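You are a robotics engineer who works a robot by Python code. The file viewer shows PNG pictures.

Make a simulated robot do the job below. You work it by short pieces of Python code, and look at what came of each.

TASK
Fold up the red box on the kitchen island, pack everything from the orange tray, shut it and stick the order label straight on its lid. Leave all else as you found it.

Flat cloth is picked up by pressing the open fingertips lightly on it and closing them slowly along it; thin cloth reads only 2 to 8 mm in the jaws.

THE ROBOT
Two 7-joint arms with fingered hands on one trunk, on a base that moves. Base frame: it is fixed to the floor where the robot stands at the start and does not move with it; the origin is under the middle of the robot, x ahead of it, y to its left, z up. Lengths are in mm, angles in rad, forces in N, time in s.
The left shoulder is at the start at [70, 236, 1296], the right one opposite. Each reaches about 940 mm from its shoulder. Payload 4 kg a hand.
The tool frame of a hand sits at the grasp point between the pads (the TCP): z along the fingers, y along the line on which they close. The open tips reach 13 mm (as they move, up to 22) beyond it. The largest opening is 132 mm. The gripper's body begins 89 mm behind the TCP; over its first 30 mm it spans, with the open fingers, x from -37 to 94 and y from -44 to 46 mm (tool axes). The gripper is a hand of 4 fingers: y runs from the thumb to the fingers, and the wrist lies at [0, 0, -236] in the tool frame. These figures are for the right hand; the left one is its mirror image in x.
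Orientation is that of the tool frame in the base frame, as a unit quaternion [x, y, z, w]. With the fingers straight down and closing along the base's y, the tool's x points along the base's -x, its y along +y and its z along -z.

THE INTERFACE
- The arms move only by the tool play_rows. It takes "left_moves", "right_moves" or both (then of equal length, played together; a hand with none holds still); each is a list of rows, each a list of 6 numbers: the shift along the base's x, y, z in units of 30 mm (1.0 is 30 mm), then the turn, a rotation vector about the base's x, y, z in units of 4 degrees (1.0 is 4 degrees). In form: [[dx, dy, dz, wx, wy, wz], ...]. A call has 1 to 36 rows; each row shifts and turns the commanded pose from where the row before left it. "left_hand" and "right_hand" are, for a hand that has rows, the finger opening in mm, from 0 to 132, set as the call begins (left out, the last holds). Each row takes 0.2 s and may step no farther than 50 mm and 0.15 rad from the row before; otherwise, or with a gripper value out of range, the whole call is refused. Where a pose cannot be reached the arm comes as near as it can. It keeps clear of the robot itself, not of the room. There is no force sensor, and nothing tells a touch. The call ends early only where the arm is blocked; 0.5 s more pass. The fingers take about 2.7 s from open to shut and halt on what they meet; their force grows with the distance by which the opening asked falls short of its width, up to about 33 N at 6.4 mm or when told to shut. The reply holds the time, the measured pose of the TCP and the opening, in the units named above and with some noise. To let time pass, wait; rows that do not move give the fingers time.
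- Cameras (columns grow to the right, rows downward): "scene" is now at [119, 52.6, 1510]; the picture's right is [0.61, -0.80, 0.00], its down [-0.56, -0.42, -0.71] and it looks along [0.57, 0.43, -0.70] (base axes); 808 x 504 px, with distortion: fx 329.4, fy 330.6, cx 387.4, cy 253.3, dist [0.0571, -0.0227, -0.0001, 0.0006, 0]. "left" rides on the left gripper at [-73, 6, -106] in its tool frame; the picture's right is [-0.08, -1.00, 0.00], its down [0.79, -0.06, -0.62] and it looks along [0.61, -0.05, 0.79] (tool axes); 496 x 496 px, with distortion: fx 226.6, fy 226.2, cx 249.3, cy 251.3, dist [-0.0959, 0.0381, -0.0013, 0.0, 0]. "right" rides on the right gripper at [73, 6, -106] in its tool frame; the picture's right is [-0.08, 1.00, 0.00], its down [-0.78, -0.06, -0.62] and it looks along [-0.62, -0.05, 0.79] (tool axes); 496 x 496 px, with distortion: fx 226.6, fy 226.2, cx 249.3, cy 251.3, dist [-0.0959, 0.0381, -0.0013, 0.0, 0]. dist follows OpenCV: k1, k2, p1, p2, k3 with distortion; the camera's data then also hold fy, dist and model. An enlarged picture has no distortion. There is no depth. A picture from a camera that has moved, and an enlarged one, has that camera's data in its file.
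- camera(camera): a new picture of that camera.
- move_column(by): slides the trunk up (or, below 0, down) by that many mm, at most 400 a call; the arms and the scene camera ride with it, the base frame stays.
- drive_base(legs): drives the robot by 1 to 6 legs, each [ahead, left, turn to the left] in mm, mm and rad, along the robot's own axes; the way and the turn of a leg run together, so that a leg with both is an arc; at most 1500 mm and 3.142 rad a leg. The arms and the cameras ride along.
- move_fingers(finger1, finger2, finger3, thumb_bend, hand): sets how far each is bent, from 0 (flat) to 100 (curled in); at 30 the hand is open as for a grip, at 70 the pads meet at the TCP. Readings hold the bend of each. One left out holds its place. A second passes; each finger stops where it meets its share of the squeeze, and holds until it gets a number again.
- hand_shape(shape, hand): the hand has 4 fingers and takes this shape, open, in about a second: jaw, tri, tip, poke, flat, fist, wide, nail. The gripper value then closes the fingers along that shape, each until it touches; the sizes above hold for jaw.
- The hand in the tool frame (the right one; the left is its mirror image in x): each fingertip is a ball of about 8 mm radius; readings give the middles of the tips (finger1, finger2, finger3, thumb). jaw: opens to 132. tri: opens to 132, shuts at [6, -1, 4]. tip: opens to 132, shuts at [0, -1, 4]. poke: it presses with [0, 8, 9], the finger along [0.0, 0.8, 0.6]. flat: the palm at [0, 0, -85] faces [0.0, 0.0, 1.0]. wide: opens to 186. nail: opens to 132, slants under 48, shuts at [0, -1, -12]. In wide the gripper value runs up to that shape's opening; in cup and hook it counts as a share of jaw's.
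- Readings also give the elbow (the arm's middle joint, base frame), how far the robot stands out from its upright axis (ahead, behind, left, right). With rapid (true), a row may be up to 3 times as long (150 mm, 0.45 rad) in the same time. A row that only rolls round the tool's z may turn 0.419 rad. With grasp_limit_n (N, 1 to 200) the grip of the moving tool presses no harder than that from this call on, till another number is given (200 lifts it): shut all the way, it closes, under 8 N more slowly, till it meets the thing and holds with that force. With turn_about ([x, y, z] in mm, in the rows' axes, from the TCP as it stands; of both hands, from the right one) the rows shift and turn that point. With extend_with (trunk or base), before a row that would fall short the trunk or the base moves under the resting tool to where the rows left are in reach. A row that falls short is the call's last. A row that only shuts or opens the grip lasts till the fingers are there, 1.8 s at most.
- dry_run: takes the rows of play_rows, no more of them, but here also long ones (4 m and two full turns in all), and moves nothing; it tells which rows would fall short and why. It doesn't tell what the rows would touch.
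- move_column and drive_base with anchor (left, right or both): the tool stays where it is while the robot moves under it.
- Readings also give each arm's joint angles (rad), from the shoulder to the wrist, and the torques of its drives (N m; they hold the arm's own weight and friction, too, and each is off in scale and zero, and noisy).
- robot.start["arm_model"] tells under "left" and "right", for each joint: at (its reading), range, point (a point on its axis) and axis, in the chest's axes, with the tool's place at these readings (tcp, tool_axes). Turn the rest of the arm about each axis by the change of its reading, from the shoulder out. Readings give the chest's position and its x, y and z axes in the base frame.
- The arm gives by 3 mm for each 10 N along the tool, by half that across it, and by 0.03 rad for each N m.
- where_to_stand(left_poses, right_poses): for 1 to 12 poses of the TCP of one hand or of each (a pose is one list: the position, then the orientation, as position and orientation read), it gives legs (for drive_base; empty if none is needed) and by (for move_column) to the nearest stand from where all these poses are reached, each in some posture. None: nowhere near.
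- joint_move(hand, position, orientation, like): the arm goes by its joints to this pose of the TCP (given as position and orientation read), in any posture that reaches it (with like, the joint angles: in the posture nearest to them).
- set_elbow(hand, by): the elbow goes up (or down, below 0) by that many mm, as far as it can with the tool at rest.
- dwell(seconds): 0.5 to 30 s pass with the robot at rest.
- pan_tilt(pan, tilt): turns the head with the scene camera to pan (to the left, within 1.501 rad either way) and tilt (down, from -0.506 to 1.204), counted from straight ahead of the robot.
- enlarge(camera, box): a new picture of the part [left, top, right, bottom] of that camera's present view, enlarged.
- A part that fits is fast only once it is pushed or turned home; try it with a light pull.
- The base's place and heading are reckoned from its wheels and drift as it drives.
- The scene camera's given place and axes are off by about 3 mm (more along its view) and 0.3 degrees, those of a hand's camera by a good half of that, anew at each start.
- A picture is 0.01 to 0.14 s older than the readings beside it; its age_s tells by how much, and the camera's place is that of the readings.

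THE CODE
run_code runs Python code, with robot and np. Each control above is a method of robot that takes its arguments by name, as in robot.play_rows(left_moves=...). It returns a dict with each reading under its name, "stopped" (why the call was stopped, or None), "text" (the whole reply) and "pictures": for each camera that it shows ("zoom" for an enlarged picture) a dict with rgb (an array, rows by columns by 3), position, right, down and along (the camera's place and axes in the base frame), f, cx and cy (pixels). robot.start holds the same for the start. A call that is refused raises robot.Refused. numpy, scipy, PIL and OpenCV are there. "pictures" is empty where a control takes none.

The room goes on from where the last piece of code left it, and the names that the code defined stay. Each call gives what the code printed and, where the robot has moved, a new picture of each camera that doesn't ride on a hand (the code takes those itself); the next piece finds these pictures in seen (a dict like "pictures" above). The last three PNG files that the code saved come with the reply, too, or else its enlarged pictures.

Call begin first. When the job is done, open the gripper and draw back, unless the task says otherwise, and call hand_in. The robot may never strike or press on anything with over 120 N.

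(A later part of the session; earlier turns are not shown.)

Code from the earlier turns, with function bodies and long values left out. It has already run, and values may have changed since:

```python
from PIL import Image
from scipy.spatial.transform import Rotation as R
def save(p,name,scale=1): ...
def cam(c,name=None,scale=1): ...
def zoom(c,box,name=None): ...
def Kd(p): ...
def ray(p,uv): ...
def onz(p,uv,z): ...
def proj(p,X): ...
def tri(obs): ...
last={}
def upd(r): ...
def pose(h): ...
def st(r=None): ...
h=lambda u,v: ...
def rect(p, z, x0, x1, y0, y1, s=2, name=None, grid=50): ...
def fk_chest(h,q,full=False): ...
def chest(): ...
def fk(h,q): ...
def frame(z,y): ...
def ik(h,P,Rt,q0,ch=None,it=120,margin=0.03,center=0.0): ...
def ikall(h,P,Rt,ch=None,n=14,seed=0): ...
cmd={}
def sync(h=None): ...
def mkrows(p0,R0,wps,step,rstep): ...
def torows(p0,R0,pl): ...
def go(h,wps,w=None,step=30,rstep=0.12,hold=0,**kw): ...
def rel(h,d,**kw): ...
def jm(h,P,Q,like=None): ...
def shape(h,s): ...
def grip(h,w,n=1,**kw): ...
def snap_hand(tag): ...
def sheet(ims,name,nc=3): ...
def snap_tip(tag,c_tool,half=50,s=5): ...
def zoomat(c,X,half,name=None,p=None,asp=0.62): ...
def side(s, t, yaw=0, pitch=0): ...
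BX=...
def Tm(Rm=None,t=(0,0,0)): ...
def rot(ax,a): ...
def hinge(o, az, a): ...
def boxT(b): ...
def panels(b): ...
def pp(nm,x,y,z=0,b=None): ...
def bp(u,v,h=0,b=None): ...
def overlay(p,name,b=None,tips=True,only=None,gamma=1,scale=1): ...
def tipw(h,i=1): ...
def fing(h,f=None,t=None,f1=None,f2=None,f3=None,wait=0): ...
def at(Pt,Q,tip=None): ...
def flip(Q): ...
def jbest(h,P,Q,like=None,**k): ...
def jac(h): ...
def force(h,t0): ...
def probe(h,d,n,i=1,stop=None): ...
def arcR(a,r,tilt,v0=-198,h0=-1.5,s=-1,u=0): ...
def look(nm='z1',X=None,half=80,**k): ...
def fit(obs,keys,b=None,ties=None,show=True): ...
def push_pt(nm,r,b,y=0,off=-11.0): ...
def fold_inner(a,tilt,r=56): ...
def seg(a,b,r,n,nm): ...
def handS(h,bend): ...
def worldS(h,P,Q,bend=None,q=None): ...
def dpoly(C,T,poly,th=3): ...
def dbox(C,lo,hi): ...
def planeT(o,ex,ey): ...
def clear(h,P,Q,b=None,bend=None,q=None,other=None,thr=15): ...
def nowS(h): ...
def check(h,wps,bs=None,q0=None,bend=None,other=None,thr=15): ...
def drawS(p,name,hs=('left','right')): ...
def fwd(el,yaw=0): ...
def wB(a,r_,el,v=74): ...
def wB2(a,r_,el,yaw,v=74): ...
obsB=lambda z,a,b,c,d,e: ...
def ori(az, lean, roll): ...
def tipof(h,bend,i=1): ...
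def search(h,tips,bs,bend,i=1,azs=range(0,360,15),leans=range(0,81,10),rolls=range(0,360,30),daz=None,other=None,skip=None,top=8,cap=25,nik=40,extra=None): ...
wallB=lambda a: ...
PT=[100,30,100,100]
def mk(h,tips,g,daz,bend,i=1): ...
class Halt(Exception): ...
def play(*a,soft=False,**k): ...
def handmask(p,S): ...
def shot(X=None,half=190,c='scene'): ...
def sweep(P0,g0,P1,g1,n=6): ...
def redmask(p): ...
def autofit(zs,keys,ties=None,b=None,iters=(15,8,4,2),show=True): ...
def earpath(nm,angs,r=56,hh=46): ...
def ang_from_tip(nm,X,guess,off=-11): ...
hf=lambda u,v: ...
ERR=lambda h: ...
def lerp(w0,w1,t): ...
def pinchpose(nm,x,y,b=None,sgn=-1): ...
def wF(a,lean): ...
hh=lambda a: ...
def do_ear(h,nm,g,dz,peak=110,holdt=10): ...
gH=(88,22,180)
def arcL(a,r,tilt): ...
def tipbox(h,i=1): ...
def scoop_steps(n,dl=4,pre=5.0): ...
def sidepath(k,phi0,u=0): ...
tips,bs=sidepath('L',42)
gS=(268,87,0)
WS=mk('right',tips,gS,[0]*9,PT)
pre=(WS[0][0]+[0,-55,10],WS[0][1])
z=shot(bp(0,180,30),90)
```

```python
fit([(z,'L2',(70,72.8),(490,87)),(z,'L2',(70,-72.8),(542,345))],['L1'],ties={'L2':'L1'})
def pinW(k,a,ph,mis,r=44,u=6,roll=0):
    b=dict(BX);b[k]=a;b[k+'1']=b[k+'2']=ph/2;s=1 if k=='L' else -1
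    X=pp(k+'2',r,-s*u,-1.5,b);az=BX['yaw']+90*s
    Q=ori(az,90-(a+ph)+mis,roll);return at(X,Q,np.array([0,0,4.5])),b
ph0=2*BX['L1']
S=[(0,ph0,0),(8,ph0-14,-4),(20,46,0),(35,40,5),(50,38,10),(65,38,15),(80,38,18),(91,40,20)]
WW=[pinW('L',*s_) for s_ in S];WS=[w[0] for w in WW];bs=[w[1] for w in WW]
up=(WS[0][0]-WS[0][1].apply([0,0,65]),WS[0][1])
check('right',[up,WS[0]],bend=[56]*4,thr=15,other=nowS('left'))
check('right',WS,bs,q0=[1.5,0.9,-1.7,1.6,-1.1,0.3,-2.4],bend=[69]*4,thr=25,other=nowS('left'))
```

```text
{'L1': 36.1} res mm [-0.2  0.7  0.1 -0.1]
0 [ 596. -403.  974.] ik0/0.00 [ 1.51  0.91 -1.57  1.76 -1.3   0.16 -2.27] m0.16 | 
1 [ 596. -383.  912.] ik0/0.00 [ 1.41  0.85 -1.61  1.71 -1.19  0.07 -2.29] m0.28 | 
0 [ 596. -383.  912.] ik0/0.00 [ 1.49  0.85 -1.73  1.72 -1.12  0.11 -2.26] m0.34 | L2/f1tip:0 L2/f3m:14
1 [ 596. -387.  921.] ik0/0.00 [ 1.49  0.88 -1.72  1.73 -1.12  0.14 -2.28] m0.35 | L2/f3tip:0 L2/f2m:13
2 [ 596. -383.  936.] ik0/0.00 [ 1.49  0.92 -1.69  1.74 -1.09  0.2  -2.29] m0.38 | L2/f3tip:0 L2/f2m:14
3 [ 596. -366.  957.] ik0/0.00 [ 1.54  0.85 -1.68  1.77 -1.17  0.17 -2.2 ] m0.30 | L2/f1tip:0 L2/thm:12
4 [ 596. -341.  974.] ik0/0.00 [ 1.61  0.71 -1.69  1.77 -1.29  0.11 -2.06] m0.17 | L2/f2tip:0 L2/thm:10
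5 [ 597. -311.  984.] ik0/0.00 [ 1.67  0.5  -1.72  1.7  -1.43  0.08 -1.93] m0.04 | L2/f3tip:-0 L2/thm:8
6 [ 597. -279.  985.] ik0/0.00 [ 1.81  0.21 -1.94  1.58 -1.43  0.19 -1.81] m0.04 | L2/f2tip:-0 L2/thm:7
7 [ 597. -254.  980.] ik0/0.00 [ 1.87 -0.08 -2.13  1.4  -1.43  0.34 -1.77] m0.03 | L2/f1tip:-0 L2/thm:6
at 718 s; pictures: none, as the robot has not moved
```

```python
def pinW(k,a,ph,mis,r=44,u=4,roll=0,pit=20):
    b=dict(BX);b[k]=a;b[k+'1']=b[k+'2']=ph/2;s=1 if k=='L' else -1
    X=pp(k+'2',r,-s*u,-1.5,b);az=BX['yaw']+90*s
    Q=ori(az,90-(a+ph)+mis,roll)
    Q1,Q2=Q*R.from_euler('y',pit,degrees=True),Q*R.from_euler('y',-pit,degrees=True)
    Q=Q1 if Q1.apply([0,0,1])[0]>Q2.apply([0,0,1])[0] else Q2
    return at(X,Q,np.array([0,0,4.5])),b
WW=[pinW('L',*s_) for s_ in S];WS=[w[0] for w in WW];bs=[w[1] for w in WW]
dirn=panels(BX)['L2'][0][:3,0]
up=(WS[0][0]+dirn*65,WS[0][1])
check('right',[up,WS[0]],bend=[56]*4,thr=15,other=nowS('left'))
check('right',WS,bs,q0=[1.3,0.9,-1.5,1.8,-1.0,0.0,-2.4],bend=[69]*4,thr=25,other=nowS('left'))
go('right',[(up[0]+[0,-20,20],up[1]),up],step=25);sync('right');go('right',WS[0],step=10)
grip('right',0,n=2,grasp_limit_n=20);print(last['right_fingertips'])
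print(robot.dry_run(right_moves=torows(*cmd['right'],mkrows(*cmd['right'],WS[1:],10,0.1)))['text'][:400])
```

```text
0 [ 596. -403.  974.] ik0/0.00 [ 1.23  1.08 -1.3   2.08 -1.17 -0.27 -2.19] m0.30 | 
1 [ 596. -383.  912.] ik0/0.00 [ 1.12  1.02 -1.36  2.02 -1.03 -0.38 -2.27] m0.43 | 
0 [ 596. -383.  912.] ik0/0.00 [ 1.25  1.03 -1.53  2.02 -0.96 -0.35 -2.24] m0.49 | L2/f2tip:0 L2/f2m:14
1 [ 596. -387.  921.] ik0/0.00 [ 1.26  1.06 -1.52  2.03 -0.94 -0.31 -2.26] m0.48 | L2/f1tip:-0 L2/f1m:12
2 [ 596. -383.  936.] ik0/0.00 [ 1.25  1.1  -1.49  2.05 -0.9  -0.24 -2.26] m0.47 | L2/f3tip:0 L2/f1m:14
3 [ 597. -366.  957.] ik0/0.00 [ 1.32  1.02 -1.48  2.08 -1.04 -0.29 -2.14] m0.43 | L2/f3tip:-0 L2/thm:12
4 [ 597. -341.  974.] ik0/0.00 [ 1.42  0.84 -1.5   2.08 -1.27 -0.36 -1.94] m0.20 | L2/f3tip:-1 L2/thm:10
5 [ 597. -311.  983.] ik0/0.00 [ 1.57  0.6  -1.63  2.02 -1.43 -0.36 -1.72] m0.03 | L2/f3tip:-2 L2/thm:8
6 [ 598. -279.  985.] ik0/0.00 [ 1.8   0.27 -1.91  1.9  -1.42 -0.22 -1.54] m0.04 | L2/f3tip:-3 L2/thm:7
7 [ 598. -254.  980.] ik0/0.00 [ 1.88 -0.02 -2.07  1.74 -1.43 -0.07 -1.49] m0.03 | L2/f3tip:-3 L2/thm:6
t=720.8 stopped=None
 left p=[605.2, -138.0, 866.7] y=[-0.04 -0.92  0.39] z=[-0.01 -0.39 -0.92] w=40.0 fingers
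 right p=[596.7, -403.1, 974.7] y=[-0.01 -0.95 -0.3 ] z=[ 0.34  0.28 -0.9 ] w=49.7 jaw
   right err [ 0.5 -0.   1. ] [-0.2  0.2 -0. ] q [ 1.26  1.09 -1.32  2.1  -1.16 -0.26 -2.18]
t=722.6 stopped=None
 left p=[605.2, -138.0, 866.7] y=[-0.04 -0.92  0.39] z=[-0.01 -0.39 -0.92] w=40.9 fingers
 right p=[595.4, -384.9, 910.9] y=[-0.01 -0.95 -0.31] z=[ 0.35  0.28 -0.89] w=49.7 jaw
   right err [-1.  -1.7 -0.9] [-0.  -0.2 -0.1] q [ 1.15  1.04 -1.41  2.03 -1.   -0.38 -2.27]
t=725.3 stopped=None
 left p=[605.2, -138.0, 866.7] y=[-0.04 -0.92  0.39] z=[-0.01 -0.39 -0.92] w=40.3 fingers
 right p=[595.6, -384.9, 911.0] y=[-0.01 -0.95 -0.31] z=[ 0.35  0.28 -0.89] w=0.1 jaw
   right err [-0.8 -1.7 -0.8] [-0.  -0.2 -0.1] q [ 1.16  1.04 -1.41  2.03 -1.   -0.38 -2.27]
[[22.2, 5.6, 5.9], [-0.4, 6.2, 4.2], [-23.5, 5.8, 6.4], [0.1, -9.3, 2.4]]
every row is in reach
right fingertips at the last pose, as now bent (base frame): [[622.0, -260.0, 983.0], [600.0, -262.0, 977.0], [579.0, -265.0, 968.0], [600.0, -247.0, 973.0]]
at 725 s; pictures: scene
```

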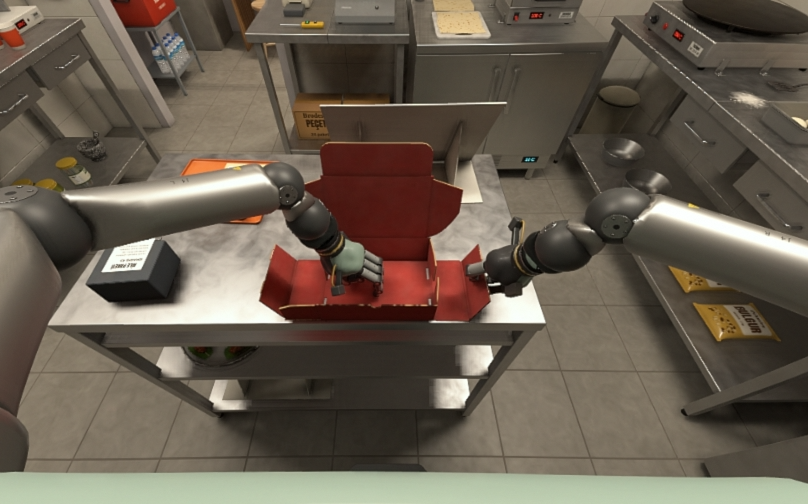

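```python
go('right',WS[1:5],step=6)
BX.update(bs[4]);z=shot(bp(0,140,60),110);overlay(z,'z1',gamma=0.8);print(last['right_fingertips'])
pL=cam('left');overlay(pL,'l1',scale=2,gamma=0.8)
```

```text
t=729.1 stopped=None
 left p=[605.2, -138.1, 866.7] y=[-0.03 -0.92  0.39] z=[-0.01 -0.39 -0.92] w=40.4 fingers
 right p=[596.2, -341.4, 974.5] y=[-0.01 -0.98 -0.21] z=[ 0.35  0.19 -0.92] w=0.1 jaw
   right err [-0.7 -0.3  0.9] [-0.  -0.4 -0. ] q [ 1.37  0.86 -1.43  2.1  -1.3  -0.38 -1.94]
[[23.2, 5.6, 4.9], [-0.4, 6.2, 4.2], [-23.2, 7.0, 5.9], [-0.4, -9.3, 3.7]]
at 729 s; pictures: scene, z1.png, l1.png
```

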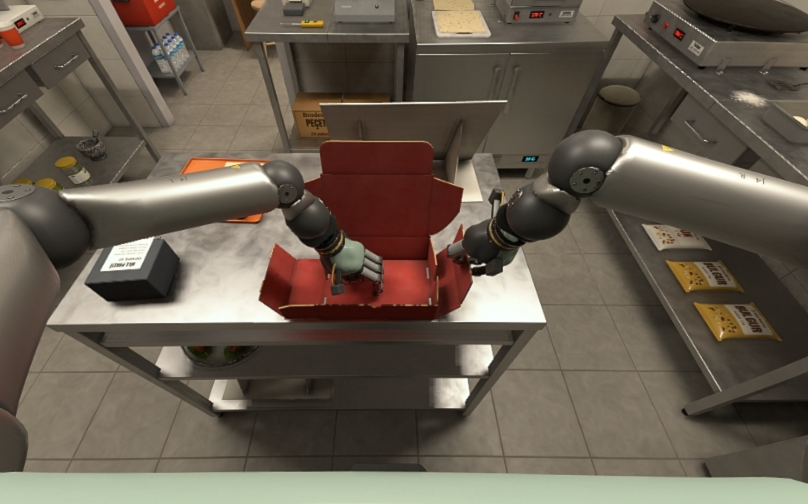

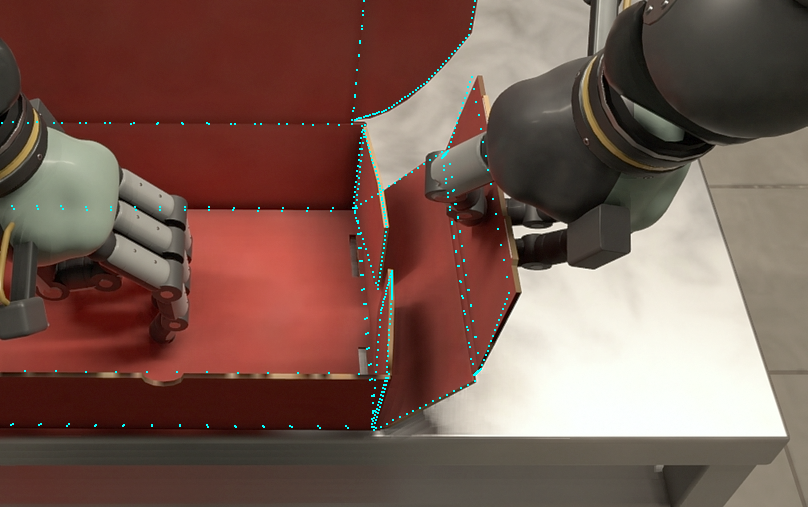

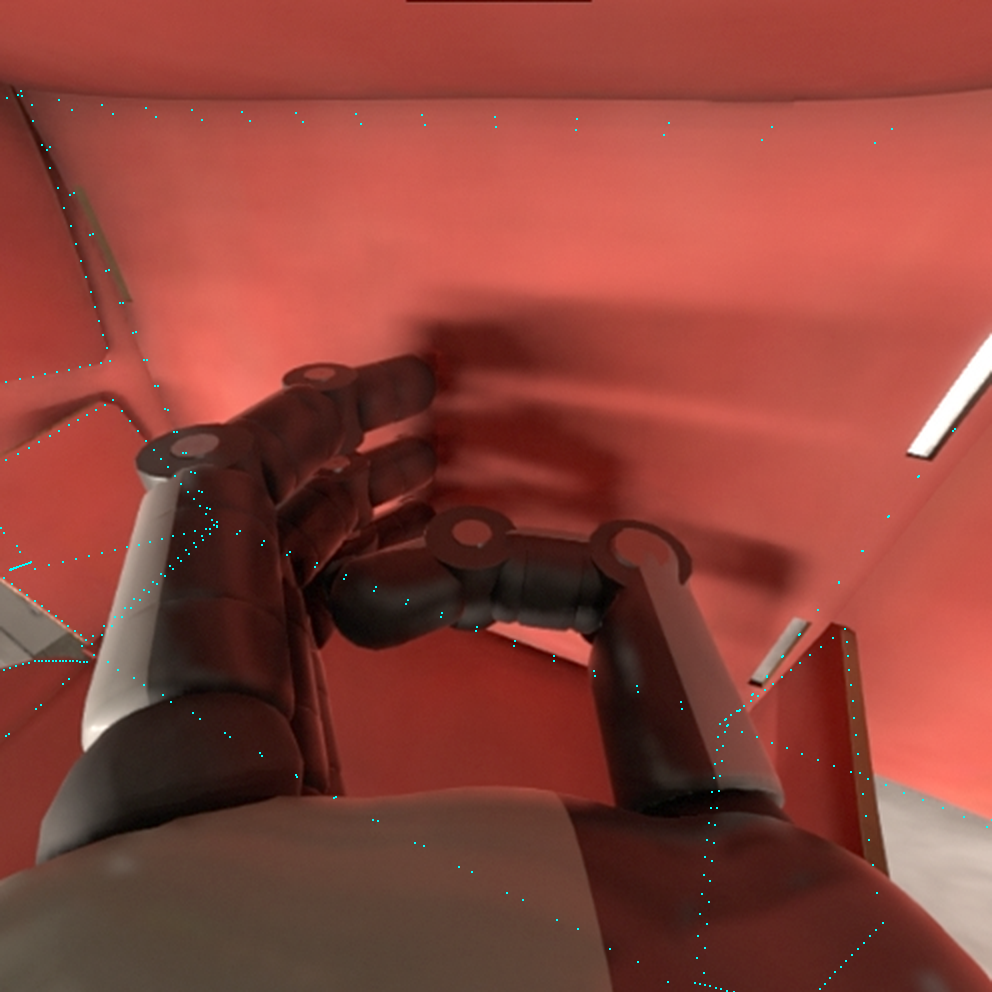

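```python
go('right',WS[5:],step=6)
BX.update(bs[-1],eFL=90,eBL=90);z=shot(bp(0,100,60),110);overlay(z,'z1',gamma=0.8);print(last['right_fingertips'])
pR=cam('right');overlay(pR,'r1',scale=2,gamma=0.8)
```

```text
t=733.0 stopped=None
 left p=[606.9, -137.3, 867.0] y=[-0.03 -0.92  0.39] z=[-0.01 -0.39 -0.92] w=41.0 fingers
 right p=[597.5, -257.6, 977.9] y=[-0.01 -0.93  0.37] z=[ 0.34 -0.35 -0.87] w=0.1 jaw
   right err [-0.3 -3.6 -2.2] [-0.7  0.2  0.1] q [ 1.91 -0.03 -2.09  1.76 -1.41 -0.06 -1.47]
[[23.5, 4.0, 5.5], [-0.4, 6.2, 4.2], [-22.6, 7.8, 5.1], [-0.3, -9.9, 4.2]]
at 733 s; pictures: scene, z1.png, r1.png
```

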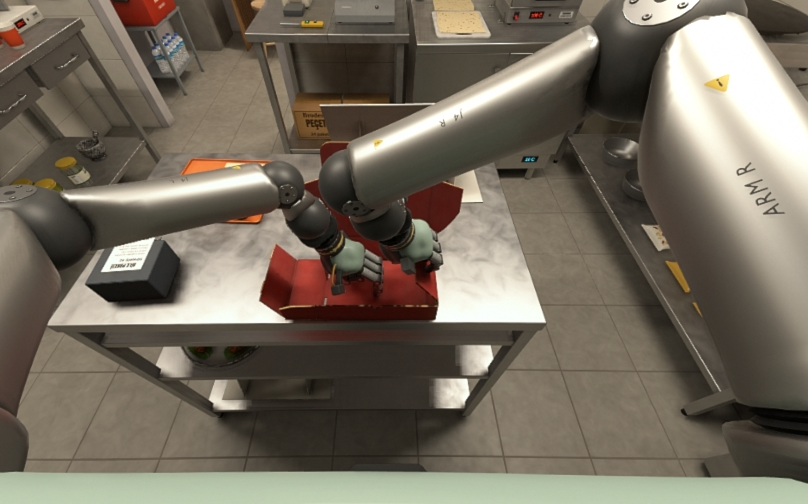

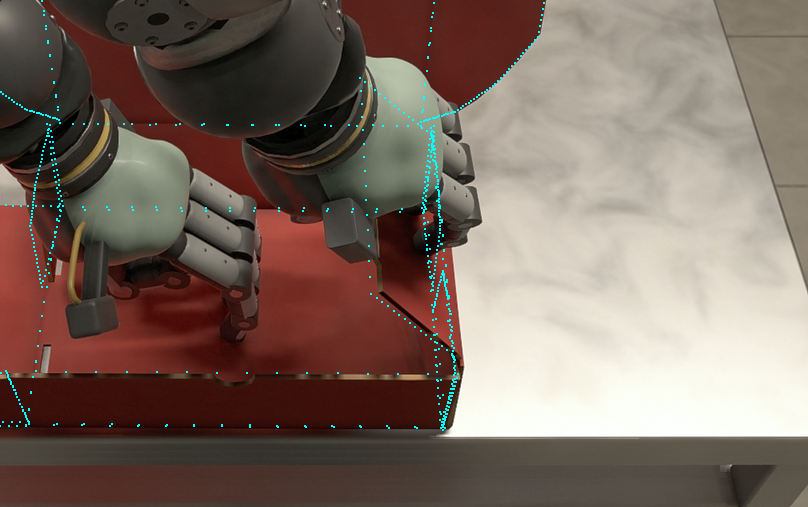

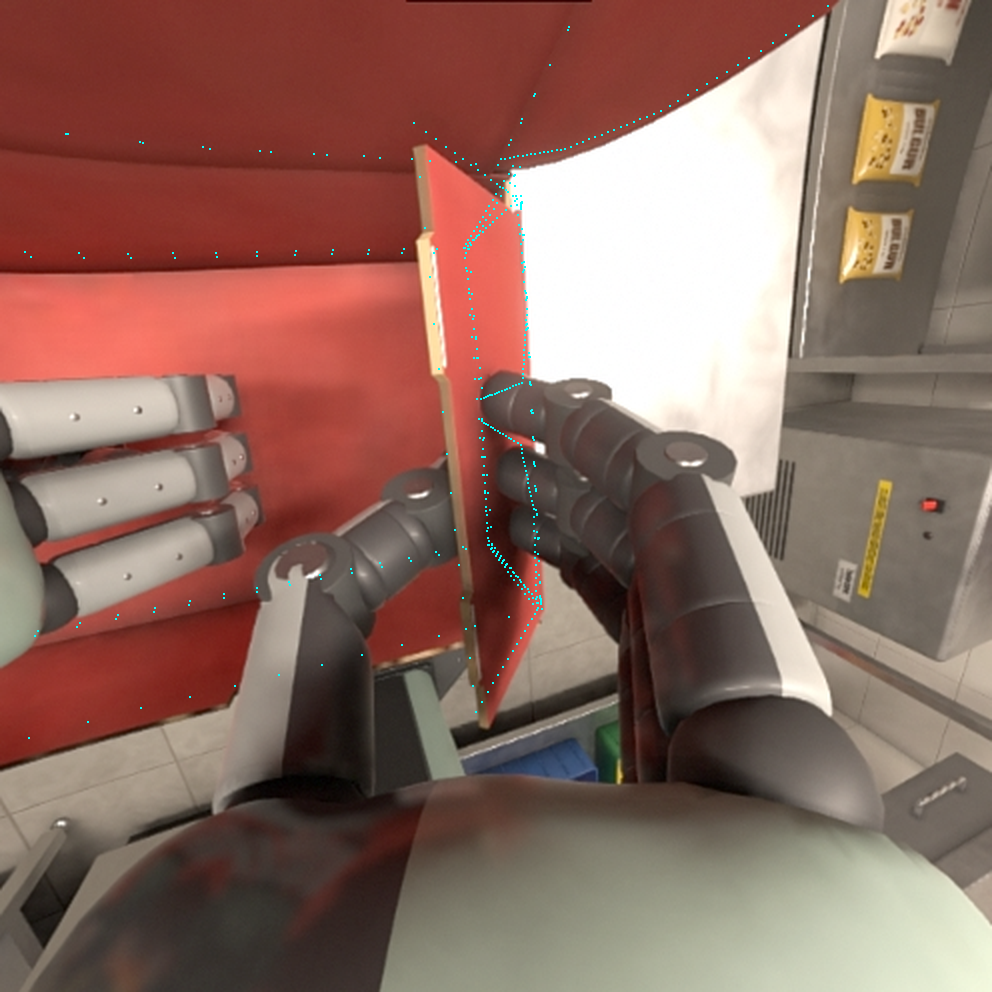

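```python
upd(robot.dwell(seconds=12))
w,b=pinW('L',76,38,16);go('right',w,step=6,quiet=True)
grip('right',60,n=2,quiet=True)
dirn=panels(b)['L2'][0][:3,0]
go('right',[(w[0]+dirn*45+[0,-10,0],w[1]),(w[0]+[-10,-40,75],ori(265,15,0)),(w[0]+[-10,-150,60],ori(268,55,0))],step=20,quiet=True)
BX.update(L=72,L1=17,L2=17)
z=shot(bp(0,100,70),110);overlay(z,'z1',gamma=0.8)
```

```text
at 753 s; pictures: scene, z1.png
```

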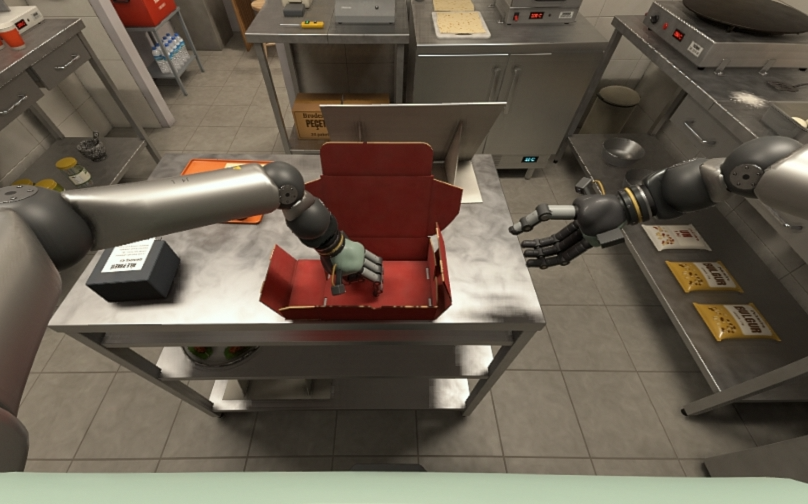

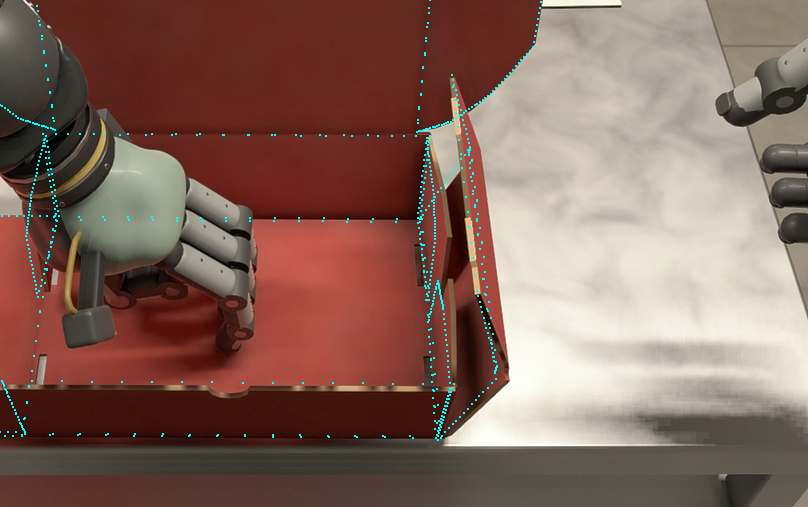

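```python
fit([(z,'L2',(70,72.8),(451,74)),(z,'L2',(70,-72.8),(475,294)),(z,'L',(74.6,-79.8,-3),(509,379))],['L','L1'],ties={'L2':'L1'})
BX.update(eFL=83,eBL=83)
def w2b(w): return float(np.interp(w,[0,20,60,132],[70,64,52,30]))
def rollW(k,a,ph,hf_,rt,off=0,u=0,pit=15):
    b=dict(BX);b[k]=a;b[k+'1']=b[k+'2']=ph/2;s=1 if k=='L' else -1
    if a>82:b['eF'+k]=b['eB'+k]=max(a,83)
    Xf=pp(k,hf_,-s*u,-11-off,b);Xt=pp(k+'2',rt,-s*u,-11.5-off,b)
    y=Xf-Xt;d=np.linalg.norm(y);y/=d
    U=boxT(b)[:3,0];zz=np.cross(U,y)*(-s)
    Q=frame(zz,y);Q1,Q2=Q*R.from_euler('y',pit,degrees=True),Q*R.from_euler('y',-pit,degrees=True)
    Q=Q1 if Q1.apply([0,0,1])[0]>Q2.apply([0,0,1])[0] else Q2
    return at((Xf+Xt)/2,Q,np.array([0,-0.7,4.3])),d-17,b
L0,p0=BX['L'],2*BX['L1']
S=[(L0,p0,55,42,14),(L0,p0,55,42,0),(80,46,55,44,0),(90,52,55,46,0),(90,70,54,50,0),(90,90,50,52,0),(90,110,44,52,0),(90,130,36,50,0),(90,150,31,47,0),(90,165,29,45,0),(90,180,28,44,0)]
RW=[rollW('L',*s_) for s_ in S]
q=None
for (w,wd,b),s_ in zip(RW,S):
    print(s_,round(wd),w[1].apply([0,0,1]).round(2),end=' ');q=check('right',[w],[b],q0=q,bend=[w2b(wd)]*4,thr=14,other=nowS('left'))[0]
```

```text
{'L': 69.3, 'L1': 19.8} res mm [ 0.   1.9  0.4 -0.2 -1.2  1. ]
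(np.float64(69.29251458636028), np.float64(39.65547949327527), 55, 42, 14) 64 [ 0.27  0.96 -0.07] 0 [ 601. -331.  945.] ik0/0.00 [ 1.04  1.03 -1.89  1.58  0.41  0.75 -2.04] m0.68 | L/f3tip:8
(np.float64(69.29251458636028), np.float64(39.65547949327527), 55, 42, 0) 55 [ 0.27  0.96 -0.08] 0 [ 602. -318.  945.] ik0/0.00 [ 1.05  1.02 -1.89  1.6   0.39  0.71 -2.05] m0.67 | L/f3tip:-6 L2/thtip:2 eFL/f3tip:6 L1/f2tip:14
(80, 46, 55, 44, 0) 57 [ 0.27  0.9  -0.33] 0 [ 602. -299.  950.] ik0/0.00 [ 1.31  1.06 -2.01  1.8   0.1   0.44 -2.16] m0.56 | L/f3tip:-5 eFL/f3tip:-3 L2/thtip:2 eBL/f1tip:8 L1/f1tip:14
(90, 52, 55, 46, 0) 58 [ 0.27  0.79 -0.55] 0 [ 602. -280.  950.] ik0/0.00 [ 1.48  1.01 -2.04  1.92 -0.16  0.19 -2.16] m0.53 | L/f3tip:-5 eFL/f3tip:-4 L2/thtip:2 eBL/f1tip:6 L1/f1tip:14
(90, 70, 54, 50, 0) 61 [ 0.27  0.65 -0.71] 0 [ 602. -273.  945.] ik0/0.00 [ 1.59  0.92 -2.05  1.97 -0.37  0.01 -2.08] m0.52 | L/f3tip:-4 eFL/f3tip:-3 L2/thtip:2 eBL/f1tip:5 L1/f1tip:13
(90, 90, 50, 52, 0) 60 [ 0.26  0.49 -0.83] 0 [ 602. -267.  935.] ik0/0.00 [ 1.67  0.78 -2.06  1.98 -0.57 -0.13 -1.97] m0.51 | L/f3tip:-3 eFL/f3tip:-2 L2/thtip:2 eBL/f1tip:4
(90, 110, 44, 52, 0) 55 [ 0.26  0.35 -0.9 ] 0 [ 602. -266.  923.] ik0/0.00 [ 1.7   0.65 -2.07  1.96 -0.72 -0.19 -1.87] m0.50 | L/f3tip:-2 eFL/f3tip:-1 L2/thtip:1 eBL/f1tip:4
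(90, 130, 36, 50, 0) 46 [ 0.26  0.26 -0.93] 0 [ 602. -269.  910.] ik0/0.00 [ 1.71  0.57 -2.09  1.93 -0.79 -0.22 -1.83] m0.48 | L/f3tip:-2 eFL/f3tip:-0 L2/thtip:1 eBL/f1tip:3
(90, 150, 31, 47, 0) 32 [ 0.26  0.19 -0.95] 0 [ 602. -275.  902.] ik0/0.00 [ 1.72  0.52 -2.1   1.9  -0.85 -0.24 -1.79] m0.47 | L/f3tip:-1 eFL/f3tip:0 L2/thtip:1 eBL/f1tip:2
(90, 165, 29, 45, 0) 21 [ 0.26  0.14 -0.96] 0 [ 602. -280.  898.] ik0/0.00 [ 1.72  0.48 -2.11  1.89 -0.89 -0.24 -1.77] m0.46 | L/f3tip:-1 L2/thtip:0 eFL/f3tip:0 eBL/f1tip:2
(90, 180, 28, 44, 0) 10 [ 0.26  0.09 -0.96] 0 [ 602. -286.  895.] ik0/0.00 [ 1.73  0.45 -2.12  1.88 -0.93 -0.25 -1.75] m0.45 | L/f3tip:-0 L2/thtip:0 eFL/f3tip:1 eBL/f1tip:2 base/f3tip:14
at 753 s; pictures: none, as the robot has not moved
```

```python
RW=[rollW('L',*s_,pit=p_) for s_,p_ in zip(S,[2,2,2,2,3,4,6,8,10,10,10])]
q=None
for (w,wd,b),s_ in zip(RW,S):
    print(np.round(s_),round(wd),end=' ');q=check('right',[w],[b],q0=q,bend=[w2b(wd)]*4,thr=1,other=nowS('left'))[0]
w,wd,b=RW[0]
go('right',[(w[0]+[0,-50,0],w[1]),w],w=wd,step=20);sync('right')
for w,wd,b in RW[1:6]: go('right',w,w=wd,step=5,rstep=0.08,quiet=True)
BX.update(b);st()
z=shot(bp(0,100,70),110);overlay(z,'z1',gamma=0.8);pL=cam('right');overlay(pL,'r1',scale=2,gamma=0.8);print(last['right_fingertips'])
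```

```text
[69. 40. 55. 42. 14.] 64 0 [ 602. -331.  945.] ik0/0.00 [ 1.06  0.94 -1.81  1.39  0.23  1.04 -2.07] m0.75 | 
[69. 40. 55. 42.  0.] 55 0 [ 602. -318.  945.] ik0/0.00 [ 1.08  0.93 -1.83  1.42  0.21  1.   -2.08] m0.74 | L/f3tip:-1
[80 46 55 44  0] 57 0 [ 603. -299.  950.] ik0/0.00 [ 1.37  0.95 -2.02  1.61 -0.03  0.73 -2.14] m0.54 | L/f3tip:-1
[90 52 55 46  0] 58 0 [ 603. -280.  950.] ik0/0.00 [ 1.56  0.9  -2.09  1.73 -0.25  0.5  -2.12] m0.47 | L/f3tip:-1 eFL/f3tip:0
[90 70 54 50  0] 61 0 [ 603. -273.  945.] ik0/0.00 [ 1.67  0.82 -2.12  1.8  -0.43  0.32 -2.05] m0.44 | L/f3tip:-1 eFL/f3tip:0
[90 90 50 52  0] 60 0 [ 603. -267.  935.] ik0/0.00 [ 1.75  0.69 -2.14  1.83 -0.58  0.18 -1.96] m0.43 | L/f3tip:-1 eFL/f3tip:0
[ 90 110  44  52   0] 55 0 [ 603. -266.  923.] ik0/0.00 [ 1.78  0.58 -2.16  1.84 -0.69  0.07 -1.87] m0.41 | L/f3tip:-1 eFL/f3tip:0
[ 90 130  36  50   0] 46 0 [ 603. -269.  910.] ik0/0.00 [ 1.78  0.51 -2.18  1.84 -0.75 -0.01 -1.82] m0.39 | L/f3tip:-1 eFL/f3tip:0
[ 90 150  31  47   0] 32 0 [ 602. -275.  902.] ik0/0.00 [ 1.79  0.46 -2.19  1.85 -0.79 -0.08 -1.78] m0.37 | L/f3tip:-1 eFL/f3tip:1 L2/thtip:1
[ 90 165  29  45   0] 21 0 [ 602. -280.  898.] ik0/0.00 [ 1.79  0.43 -2.2   1.83 -0.83 -0.08 -1.77] m0.36 | L/f3tip:-0 L2/thtip:0 eFL/f3tip:1
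[ 90 180  28  44   0] 10 0 [ 602. -286.  895.] ik0/0.00 [ 1.8   0.4  -2.21  1.82 -0.86 -0.08 -1.75] m0.35 | L/f3tip:-0 L2/thtip:0
t=755.4 stopped=None
 left p=[606.9, -137.6, 867.1] y=[-0.03 -0.92  0.39] z=[-0.01 -0.39 -0.92] w=40.9 fingers
 right p=[603.9, -331.0, 943.9] y=[-0.   -0.07 -1.  ] z=[ 0.05  1.   -0.07] w=63.8 jaw
   right err [ 1.5  0.1 -1.2] [ 0.   0.1 -0.2] q [ 1.01  0.96 -1.73  1.4   0.12  1.04 -2.14]
t=761.2 stopped=None
 left p=[607.0, -137.3, 867.0] y=[-0.03 -0.92  0.39] z=[-0.01 -0.39 -0.92] w=41.6 fingers
 right p=[602.8, -268.2, 935.6] y=[-0.01 -0.86 -0.51] z=[ 0.07  0.51 -0.86] w=61.1 jaw
[[23.0, 38.6, 5.3], [-0.3, 39.5, 5.5], [-23.1, 38.1, 4.8], [0.5, -41.2, 2.8]]
at 761 s; pictures: scene, z1.png, r1.png
```

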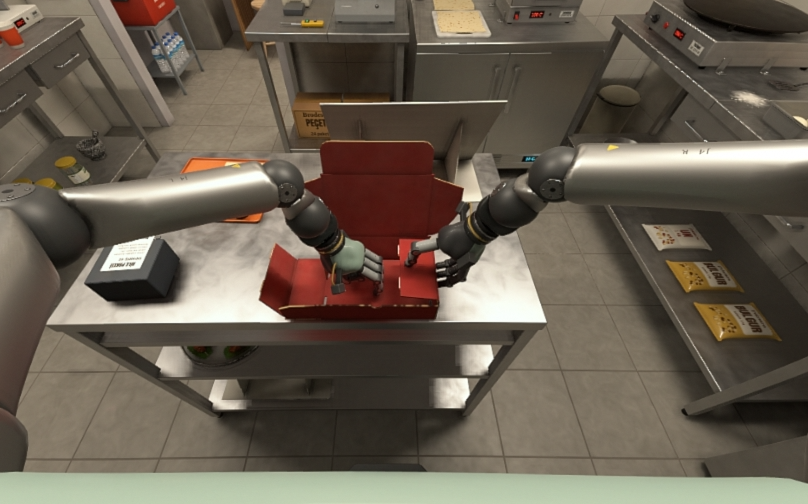

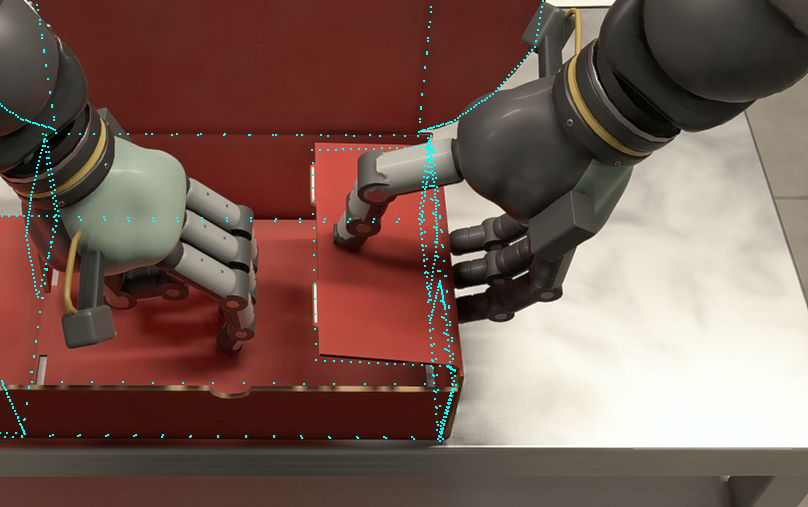

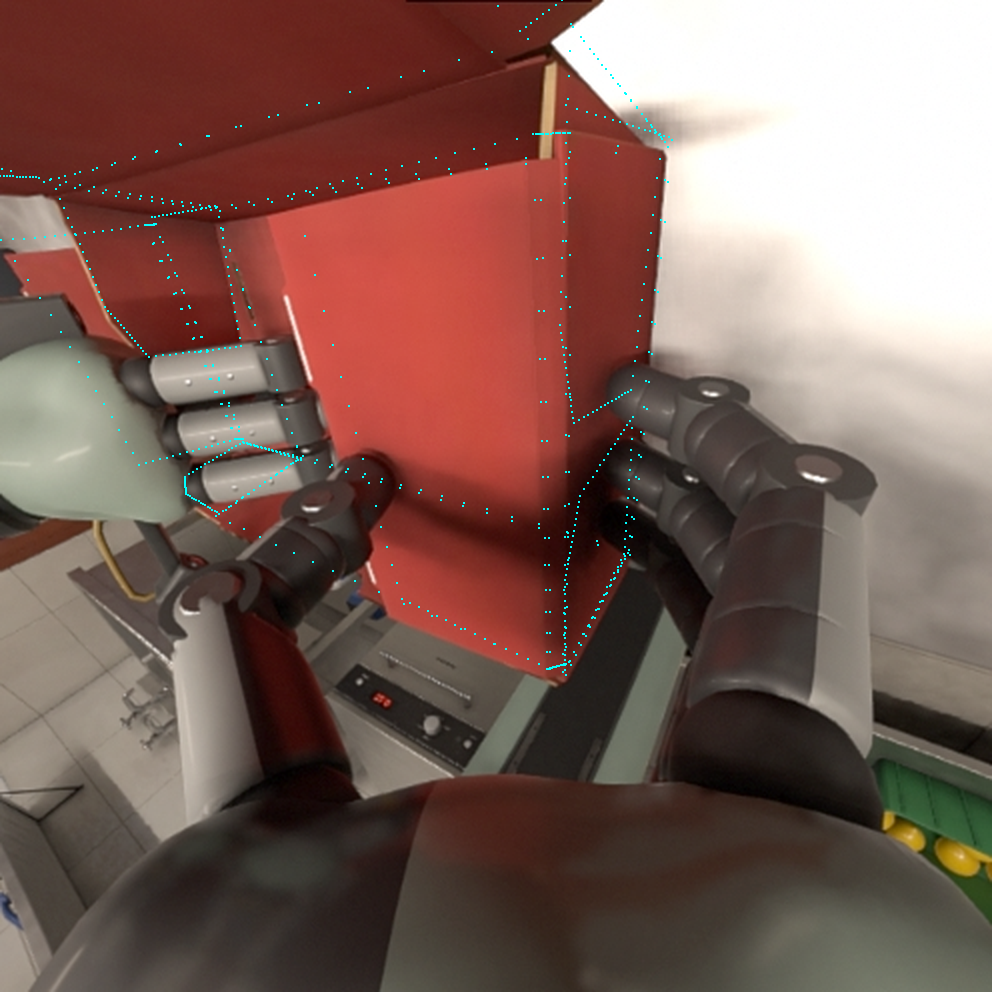

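```python
for w,wd,b in RW[6:9]: go('right',w,w=wd,step=4,rstep=0.08,quiet=True)
BX.update(b);st()
z=shot(bp(0,100,50),80);overlay(z,'z1',gamma=0.8);pL=cam('right');overlay(pL,'r1',scale=2,gamma=0.8);print(last['right_fingertips'],ERR('right'));pL=cam('left');overlay(pL,'l1',scale=2,gamma=0.8)
```

```text
t=764.8 stopped=None
 left p=[607.0, -137.0, 867.0] y=[-0.03 -0.92  0.39] z=[-0.01 -0.39 -0.92] w=41.1 fingers
 right p=[603.5, -270.7, 907.0] y=[-0.01 -0.98 -0.2 ] z=[ 0.18  0.2  -0.96] w=44.7 jaw
[[22.9, 28.6, 4.3], [-0.2, 30.2, 4.5], [-23.3, 29.5, 5.5], [-0.3, -31.2, 1.8]] [1.1 4.4 5.3]
at 765 s; pictures: scene, z1.png, r1.png, l1.png
```

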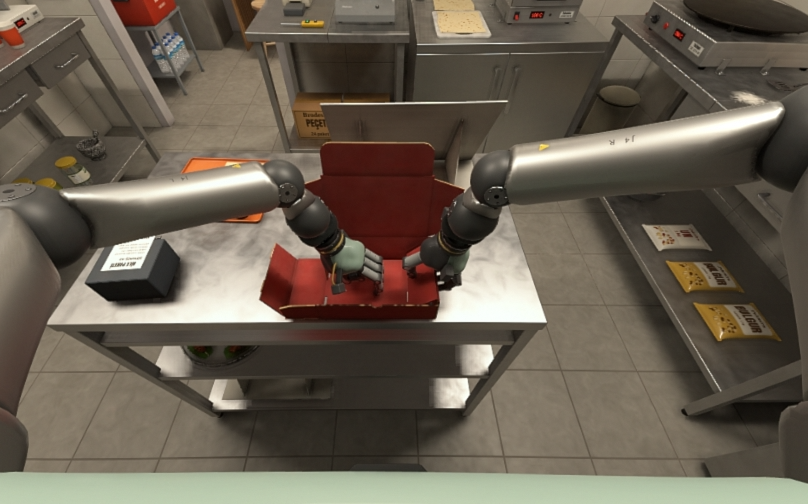

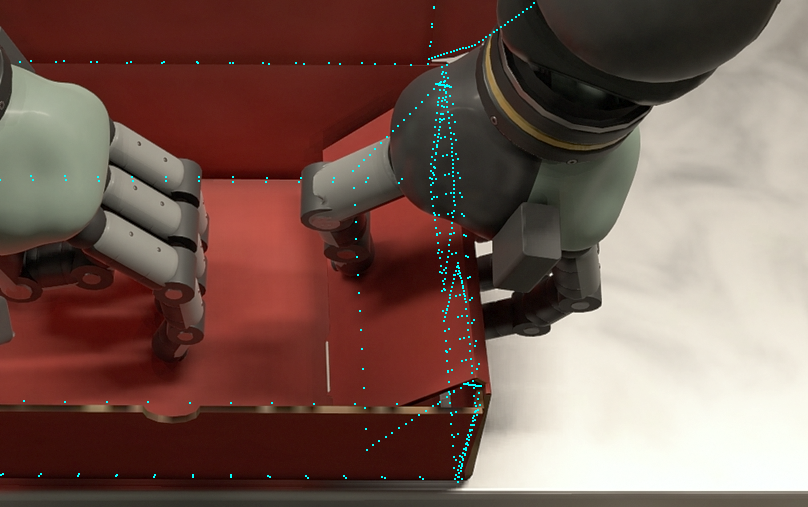

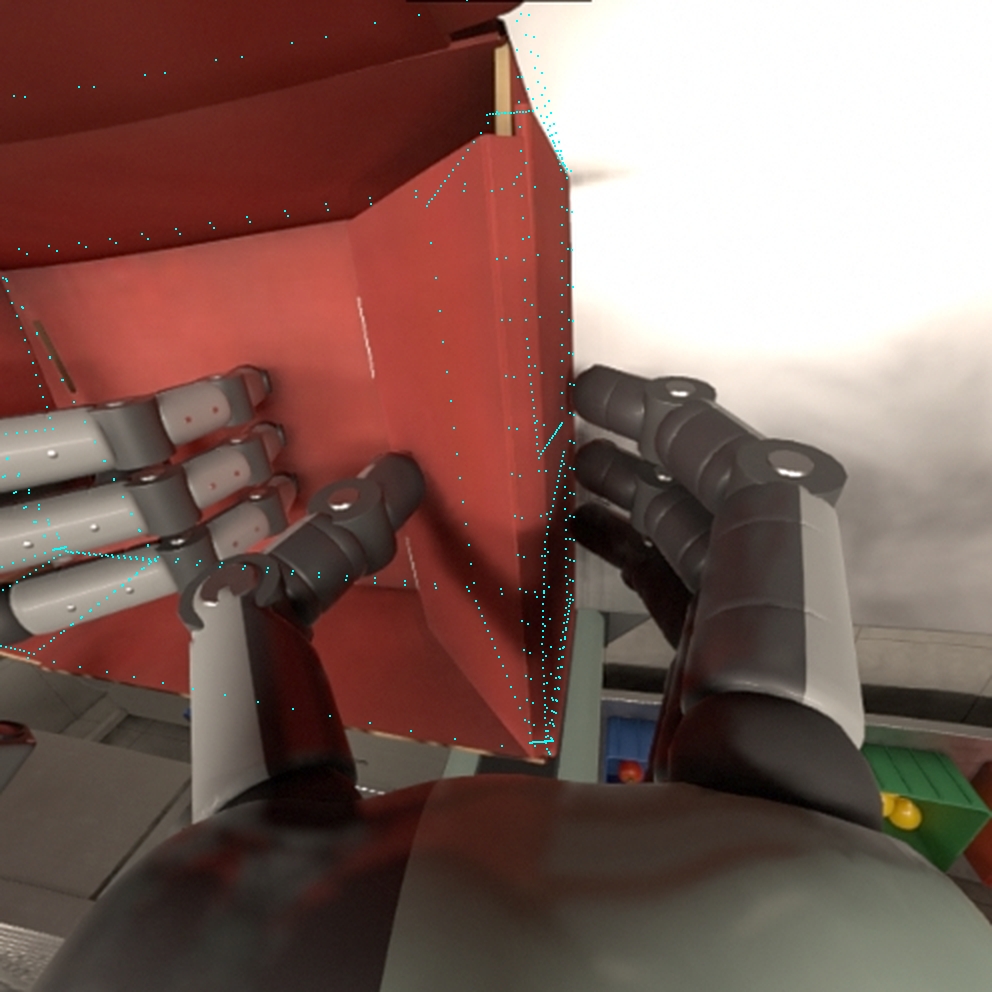

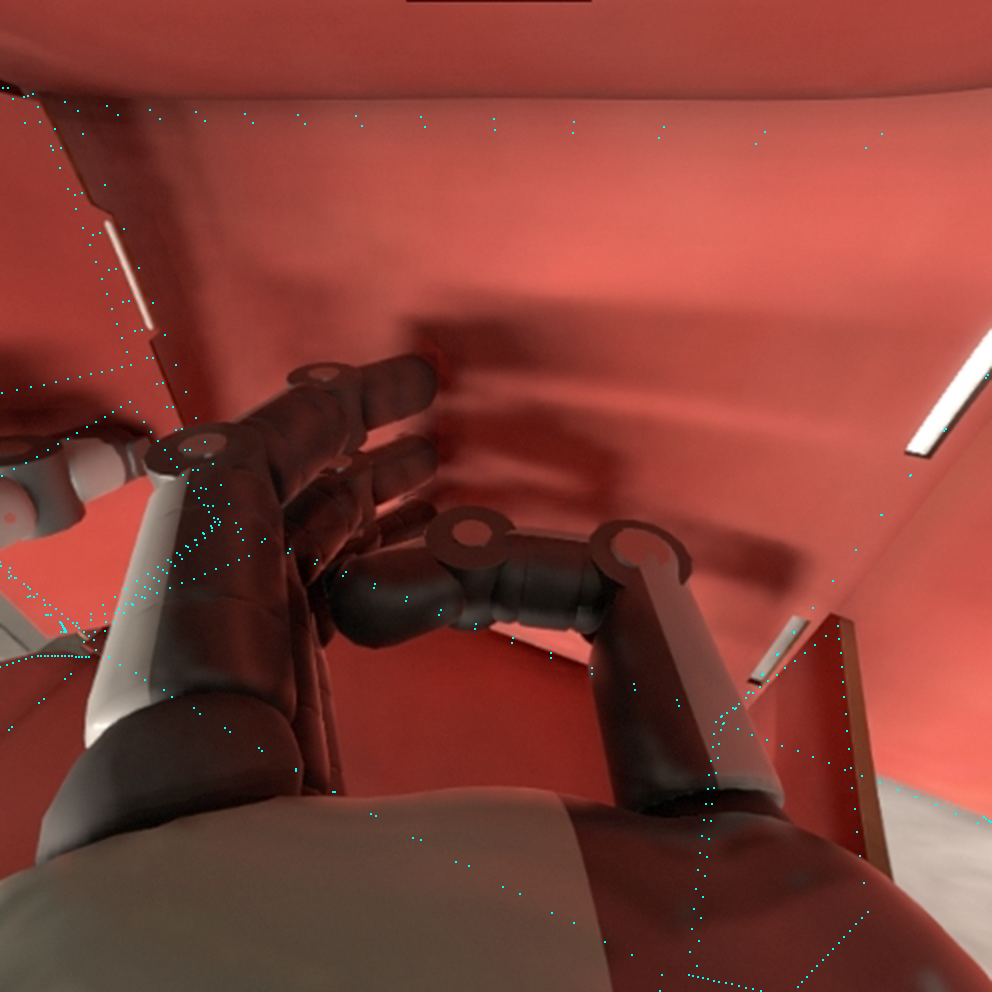

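```python
def gam(p,name,g=0.6): Image.fromarray((255*(p['rgb']/255.)**g).astype('u1')).save(name+'.png')
a=zoomat('scene',bp(75,112,60),30);gam(a,'z1')
a=zoomat('right',bp(-75,112,68),45);gam(a,'r1')
a=zoomat('left',bp(45,105,20),75);gam(a,'l1')
print([ (np.linalg.inv(boxT(BX))@np.r_[tipw('right',i),1])[:3].round(1) for i in range(4)])
```

```text
[array([-23.7, 131.4,  37.7]), array([ -1. , 132.1,  33.2]), array([ 21.6, 130.4,  28.3]), array([-0.3, 72.5, 48.3])]
at 765 s; pictures: z1.png, r1.png, l1.png
```

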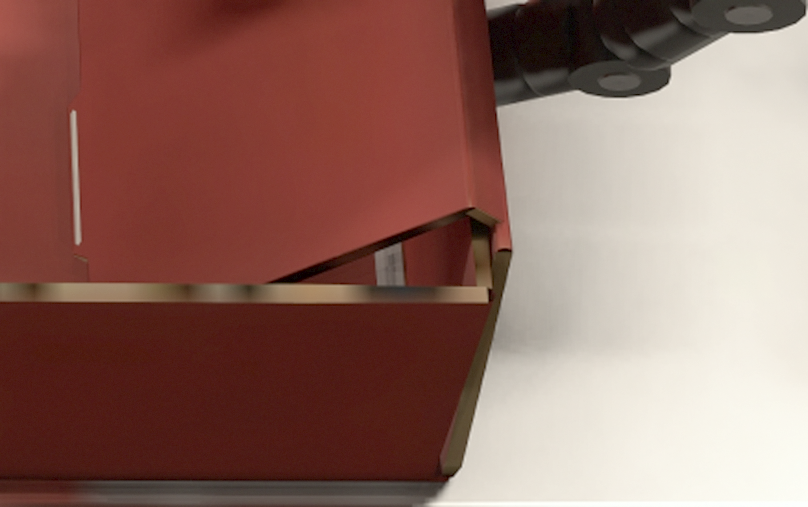

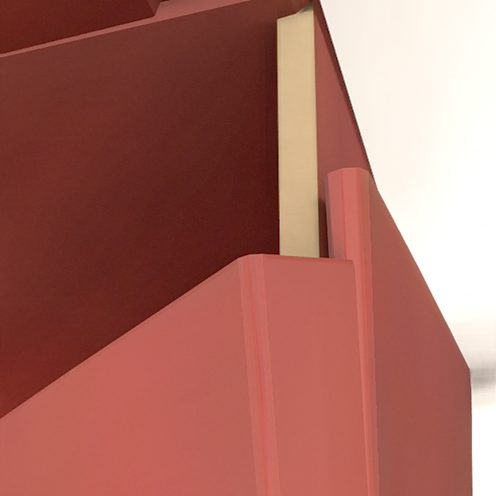

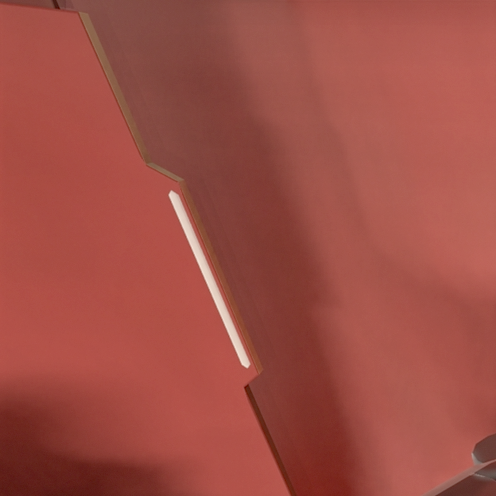

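```python
w,wd,b=rollW('L',90,120,40,50,pit=22,u=4)
go('right',w,w=wd+1,step=3,rstep=0.05);BX.update(b);print(last['right_fingertips'])
print(clear('right',*pose('right'),dict(BX,B=91,lid=8),q=last['right_joint angles'],thr=25))
tipsP=[];bsP=[]
for a in (72,80,88,96,100):
    bb=dict(BX,B=a,lid=-1);tipsP.append(pp('tuck',22,88,-11,bb));bsP.append(dict(bb,B=max(a,80)))
print(np.round(tipsP))
res=search('left',tipsP,bsP,PT,azs=range(60,121,15),other=nowS('right'),top=8,cap=10,nik=60)
```

```text
t=766.5 stopped=None
 left p=[607.0, -137.3, 867.0] y=[-0.03 -0.92  0.39] z=[-0.01 -0.39 -0.92] w=40.9 fingers
 right p=[597.2, -269.0, 915.9] y=[-0.01 -0.95 -0.32] z=[ 0.38  0.29 -0.88] w=53.2 jaw
   right err [-0.4 -1.3 -0.3] [-0.1 -0.1  0.1] q [ 1.71  0.65 -2.1   2.06 -0.7  -0.41 -1.83]
[[23.2, 33.2, 4.8], [-0.1, 34.2, 4.8], [-22.8, 36.3, 4.9], [0.5, -36.2, 4.1]]
L2/thtip:1 L/f3tip:2 eFL/f3tip:3 eBL/f1tip:5 dL/cam:15 L1/f1d:21 base/f3tip:23 table/f3tip:24
[[ 773.  -81. 1095.]
 [ 740.  -81. 1105.]
 [ 705.  -80. 1110.]
 [ 671.  -80. 1111.]
 [ 653.  -80. 1109.]]
at 766 s; pictures: scene
```

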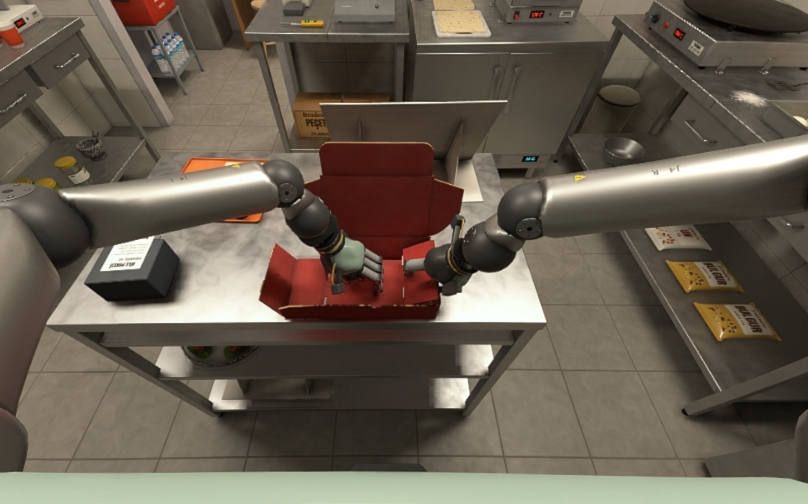

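```python
for rr,yy in((22,88),(48,70)):
  tipsP=[];bsP=[]
  for a in (74,80,88,96,100):
    bb=dict(BX,B=a,lid=-1);tipsP.append(pp('tuck',rr,yy,-11,bb));bsP.append(dict(bb,B=max(a,80)))
  for bend in(PT,[100,55,100,100]):
    print(rr,bend);res=search('left',tipsP,bsP,bend,azs=range(90,181,15),leans=range(20,91,10),other=nowS('right'),top=4,cap=8,nik=70)
```

```text
22 [100, 30, 100, 100]
((90, 70, 300), np.float64(2.8), np.float64(0.43), array([ 1.61,  0.65, -1.77,  1.05, -0.44,  1.12, -1.  ]))
((90, 80, 300), np.float64(3.7), np.float64(0.31), array([ 1.48,  0.68, -1.69,  1.02, -0.22,  1.2 , -0.89]))
((90, 60, 300), np.float64(2.2), np.float64(0.46), array([ 1.72,  0.59, -1.85,  1.05, -0.62,  1.05, -1.08]))
((90, 90, 330), np.float64(1.9), np.float64(0.62), array([ 1.39,  0.78, -1.64,  1.16,  0.14,  1.18, -1.15]))
22 [100, 55, 100, 100]
((90, 60, 120), np.float64(1.9), np.float64(0.53), array([ 1.44,  0.89, -1.43,  1.46, -0.9 ,  0.75,  1.88]))
((90, 90, 60), np.float64(4.7), np.float64(0.22), array([ 0.91,  0.76, -0.77,  1.3 , -1.03,  0.93,  2.69]))
((90, 60, 150), np.float64(1.0), np.float64(0.67), array([ 1.52,  0.87, -1.6 ,  1.41, -0.78,  0.82,  1.39]))
((90, 50, 150), np.float64(0.2), np.float64(0.48), array([ 1.61,  0.82, -1.6 ,  1.42, -0.97,  0.71,  1.36]))
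48 [100, 30, 100, 100]
((90, 70, 300), np.float64(2.7), np.float64(0.37), array([ 1.64,  0.63, -1.75,  1.06, -0.46,  1.09, -0.97]))
((90, 60, 300), np.float64(2.2), np.float64(0.37), array([ 1.75,  0.57, -1.82,  1.05, -0.64,  1.03, -1.05]))
((90, 70, 210), np.float64(1.9), np.float64(0.38), array([ 1.42,  0.69, -1.56,  1.06, -0.73,  1.03,  0.24]))
((90, 80, 300), np.float64(3.4), np.float64(0.27), array([ 1.52,  0.67, -1.66,  1.05, -0.25,  1.16, -0.86]))
48 [100, 55, 100, 100]
((90, 70, 0), np.float64(-1.5), np.float64(0.71), array([ 1.7 ,  0.83, -1.84,  1.44, -0.29,  0.94, -1.87]))
((90, 60, 0), np.float64(-1.9), np.float64(0.64), array([ 1.81,  0.77, -1.87,  1.44, -0.49,  0.88, -1.94]))
((90, 80, 0), np.float64(-2.3), np.float64(0.73), array([ 1.57,  0.86, -1.8 ,  1.41, -0.04,  1.  , -1.77]))
((90, 50, 0), np.float64(-2.5), np.float64(0.57), array([ 1.91,  0.69, -1.92,  1.42, -0.66,  0.83, -1.97]))
at 766 s; pictures: none, as the robot has not moved
```

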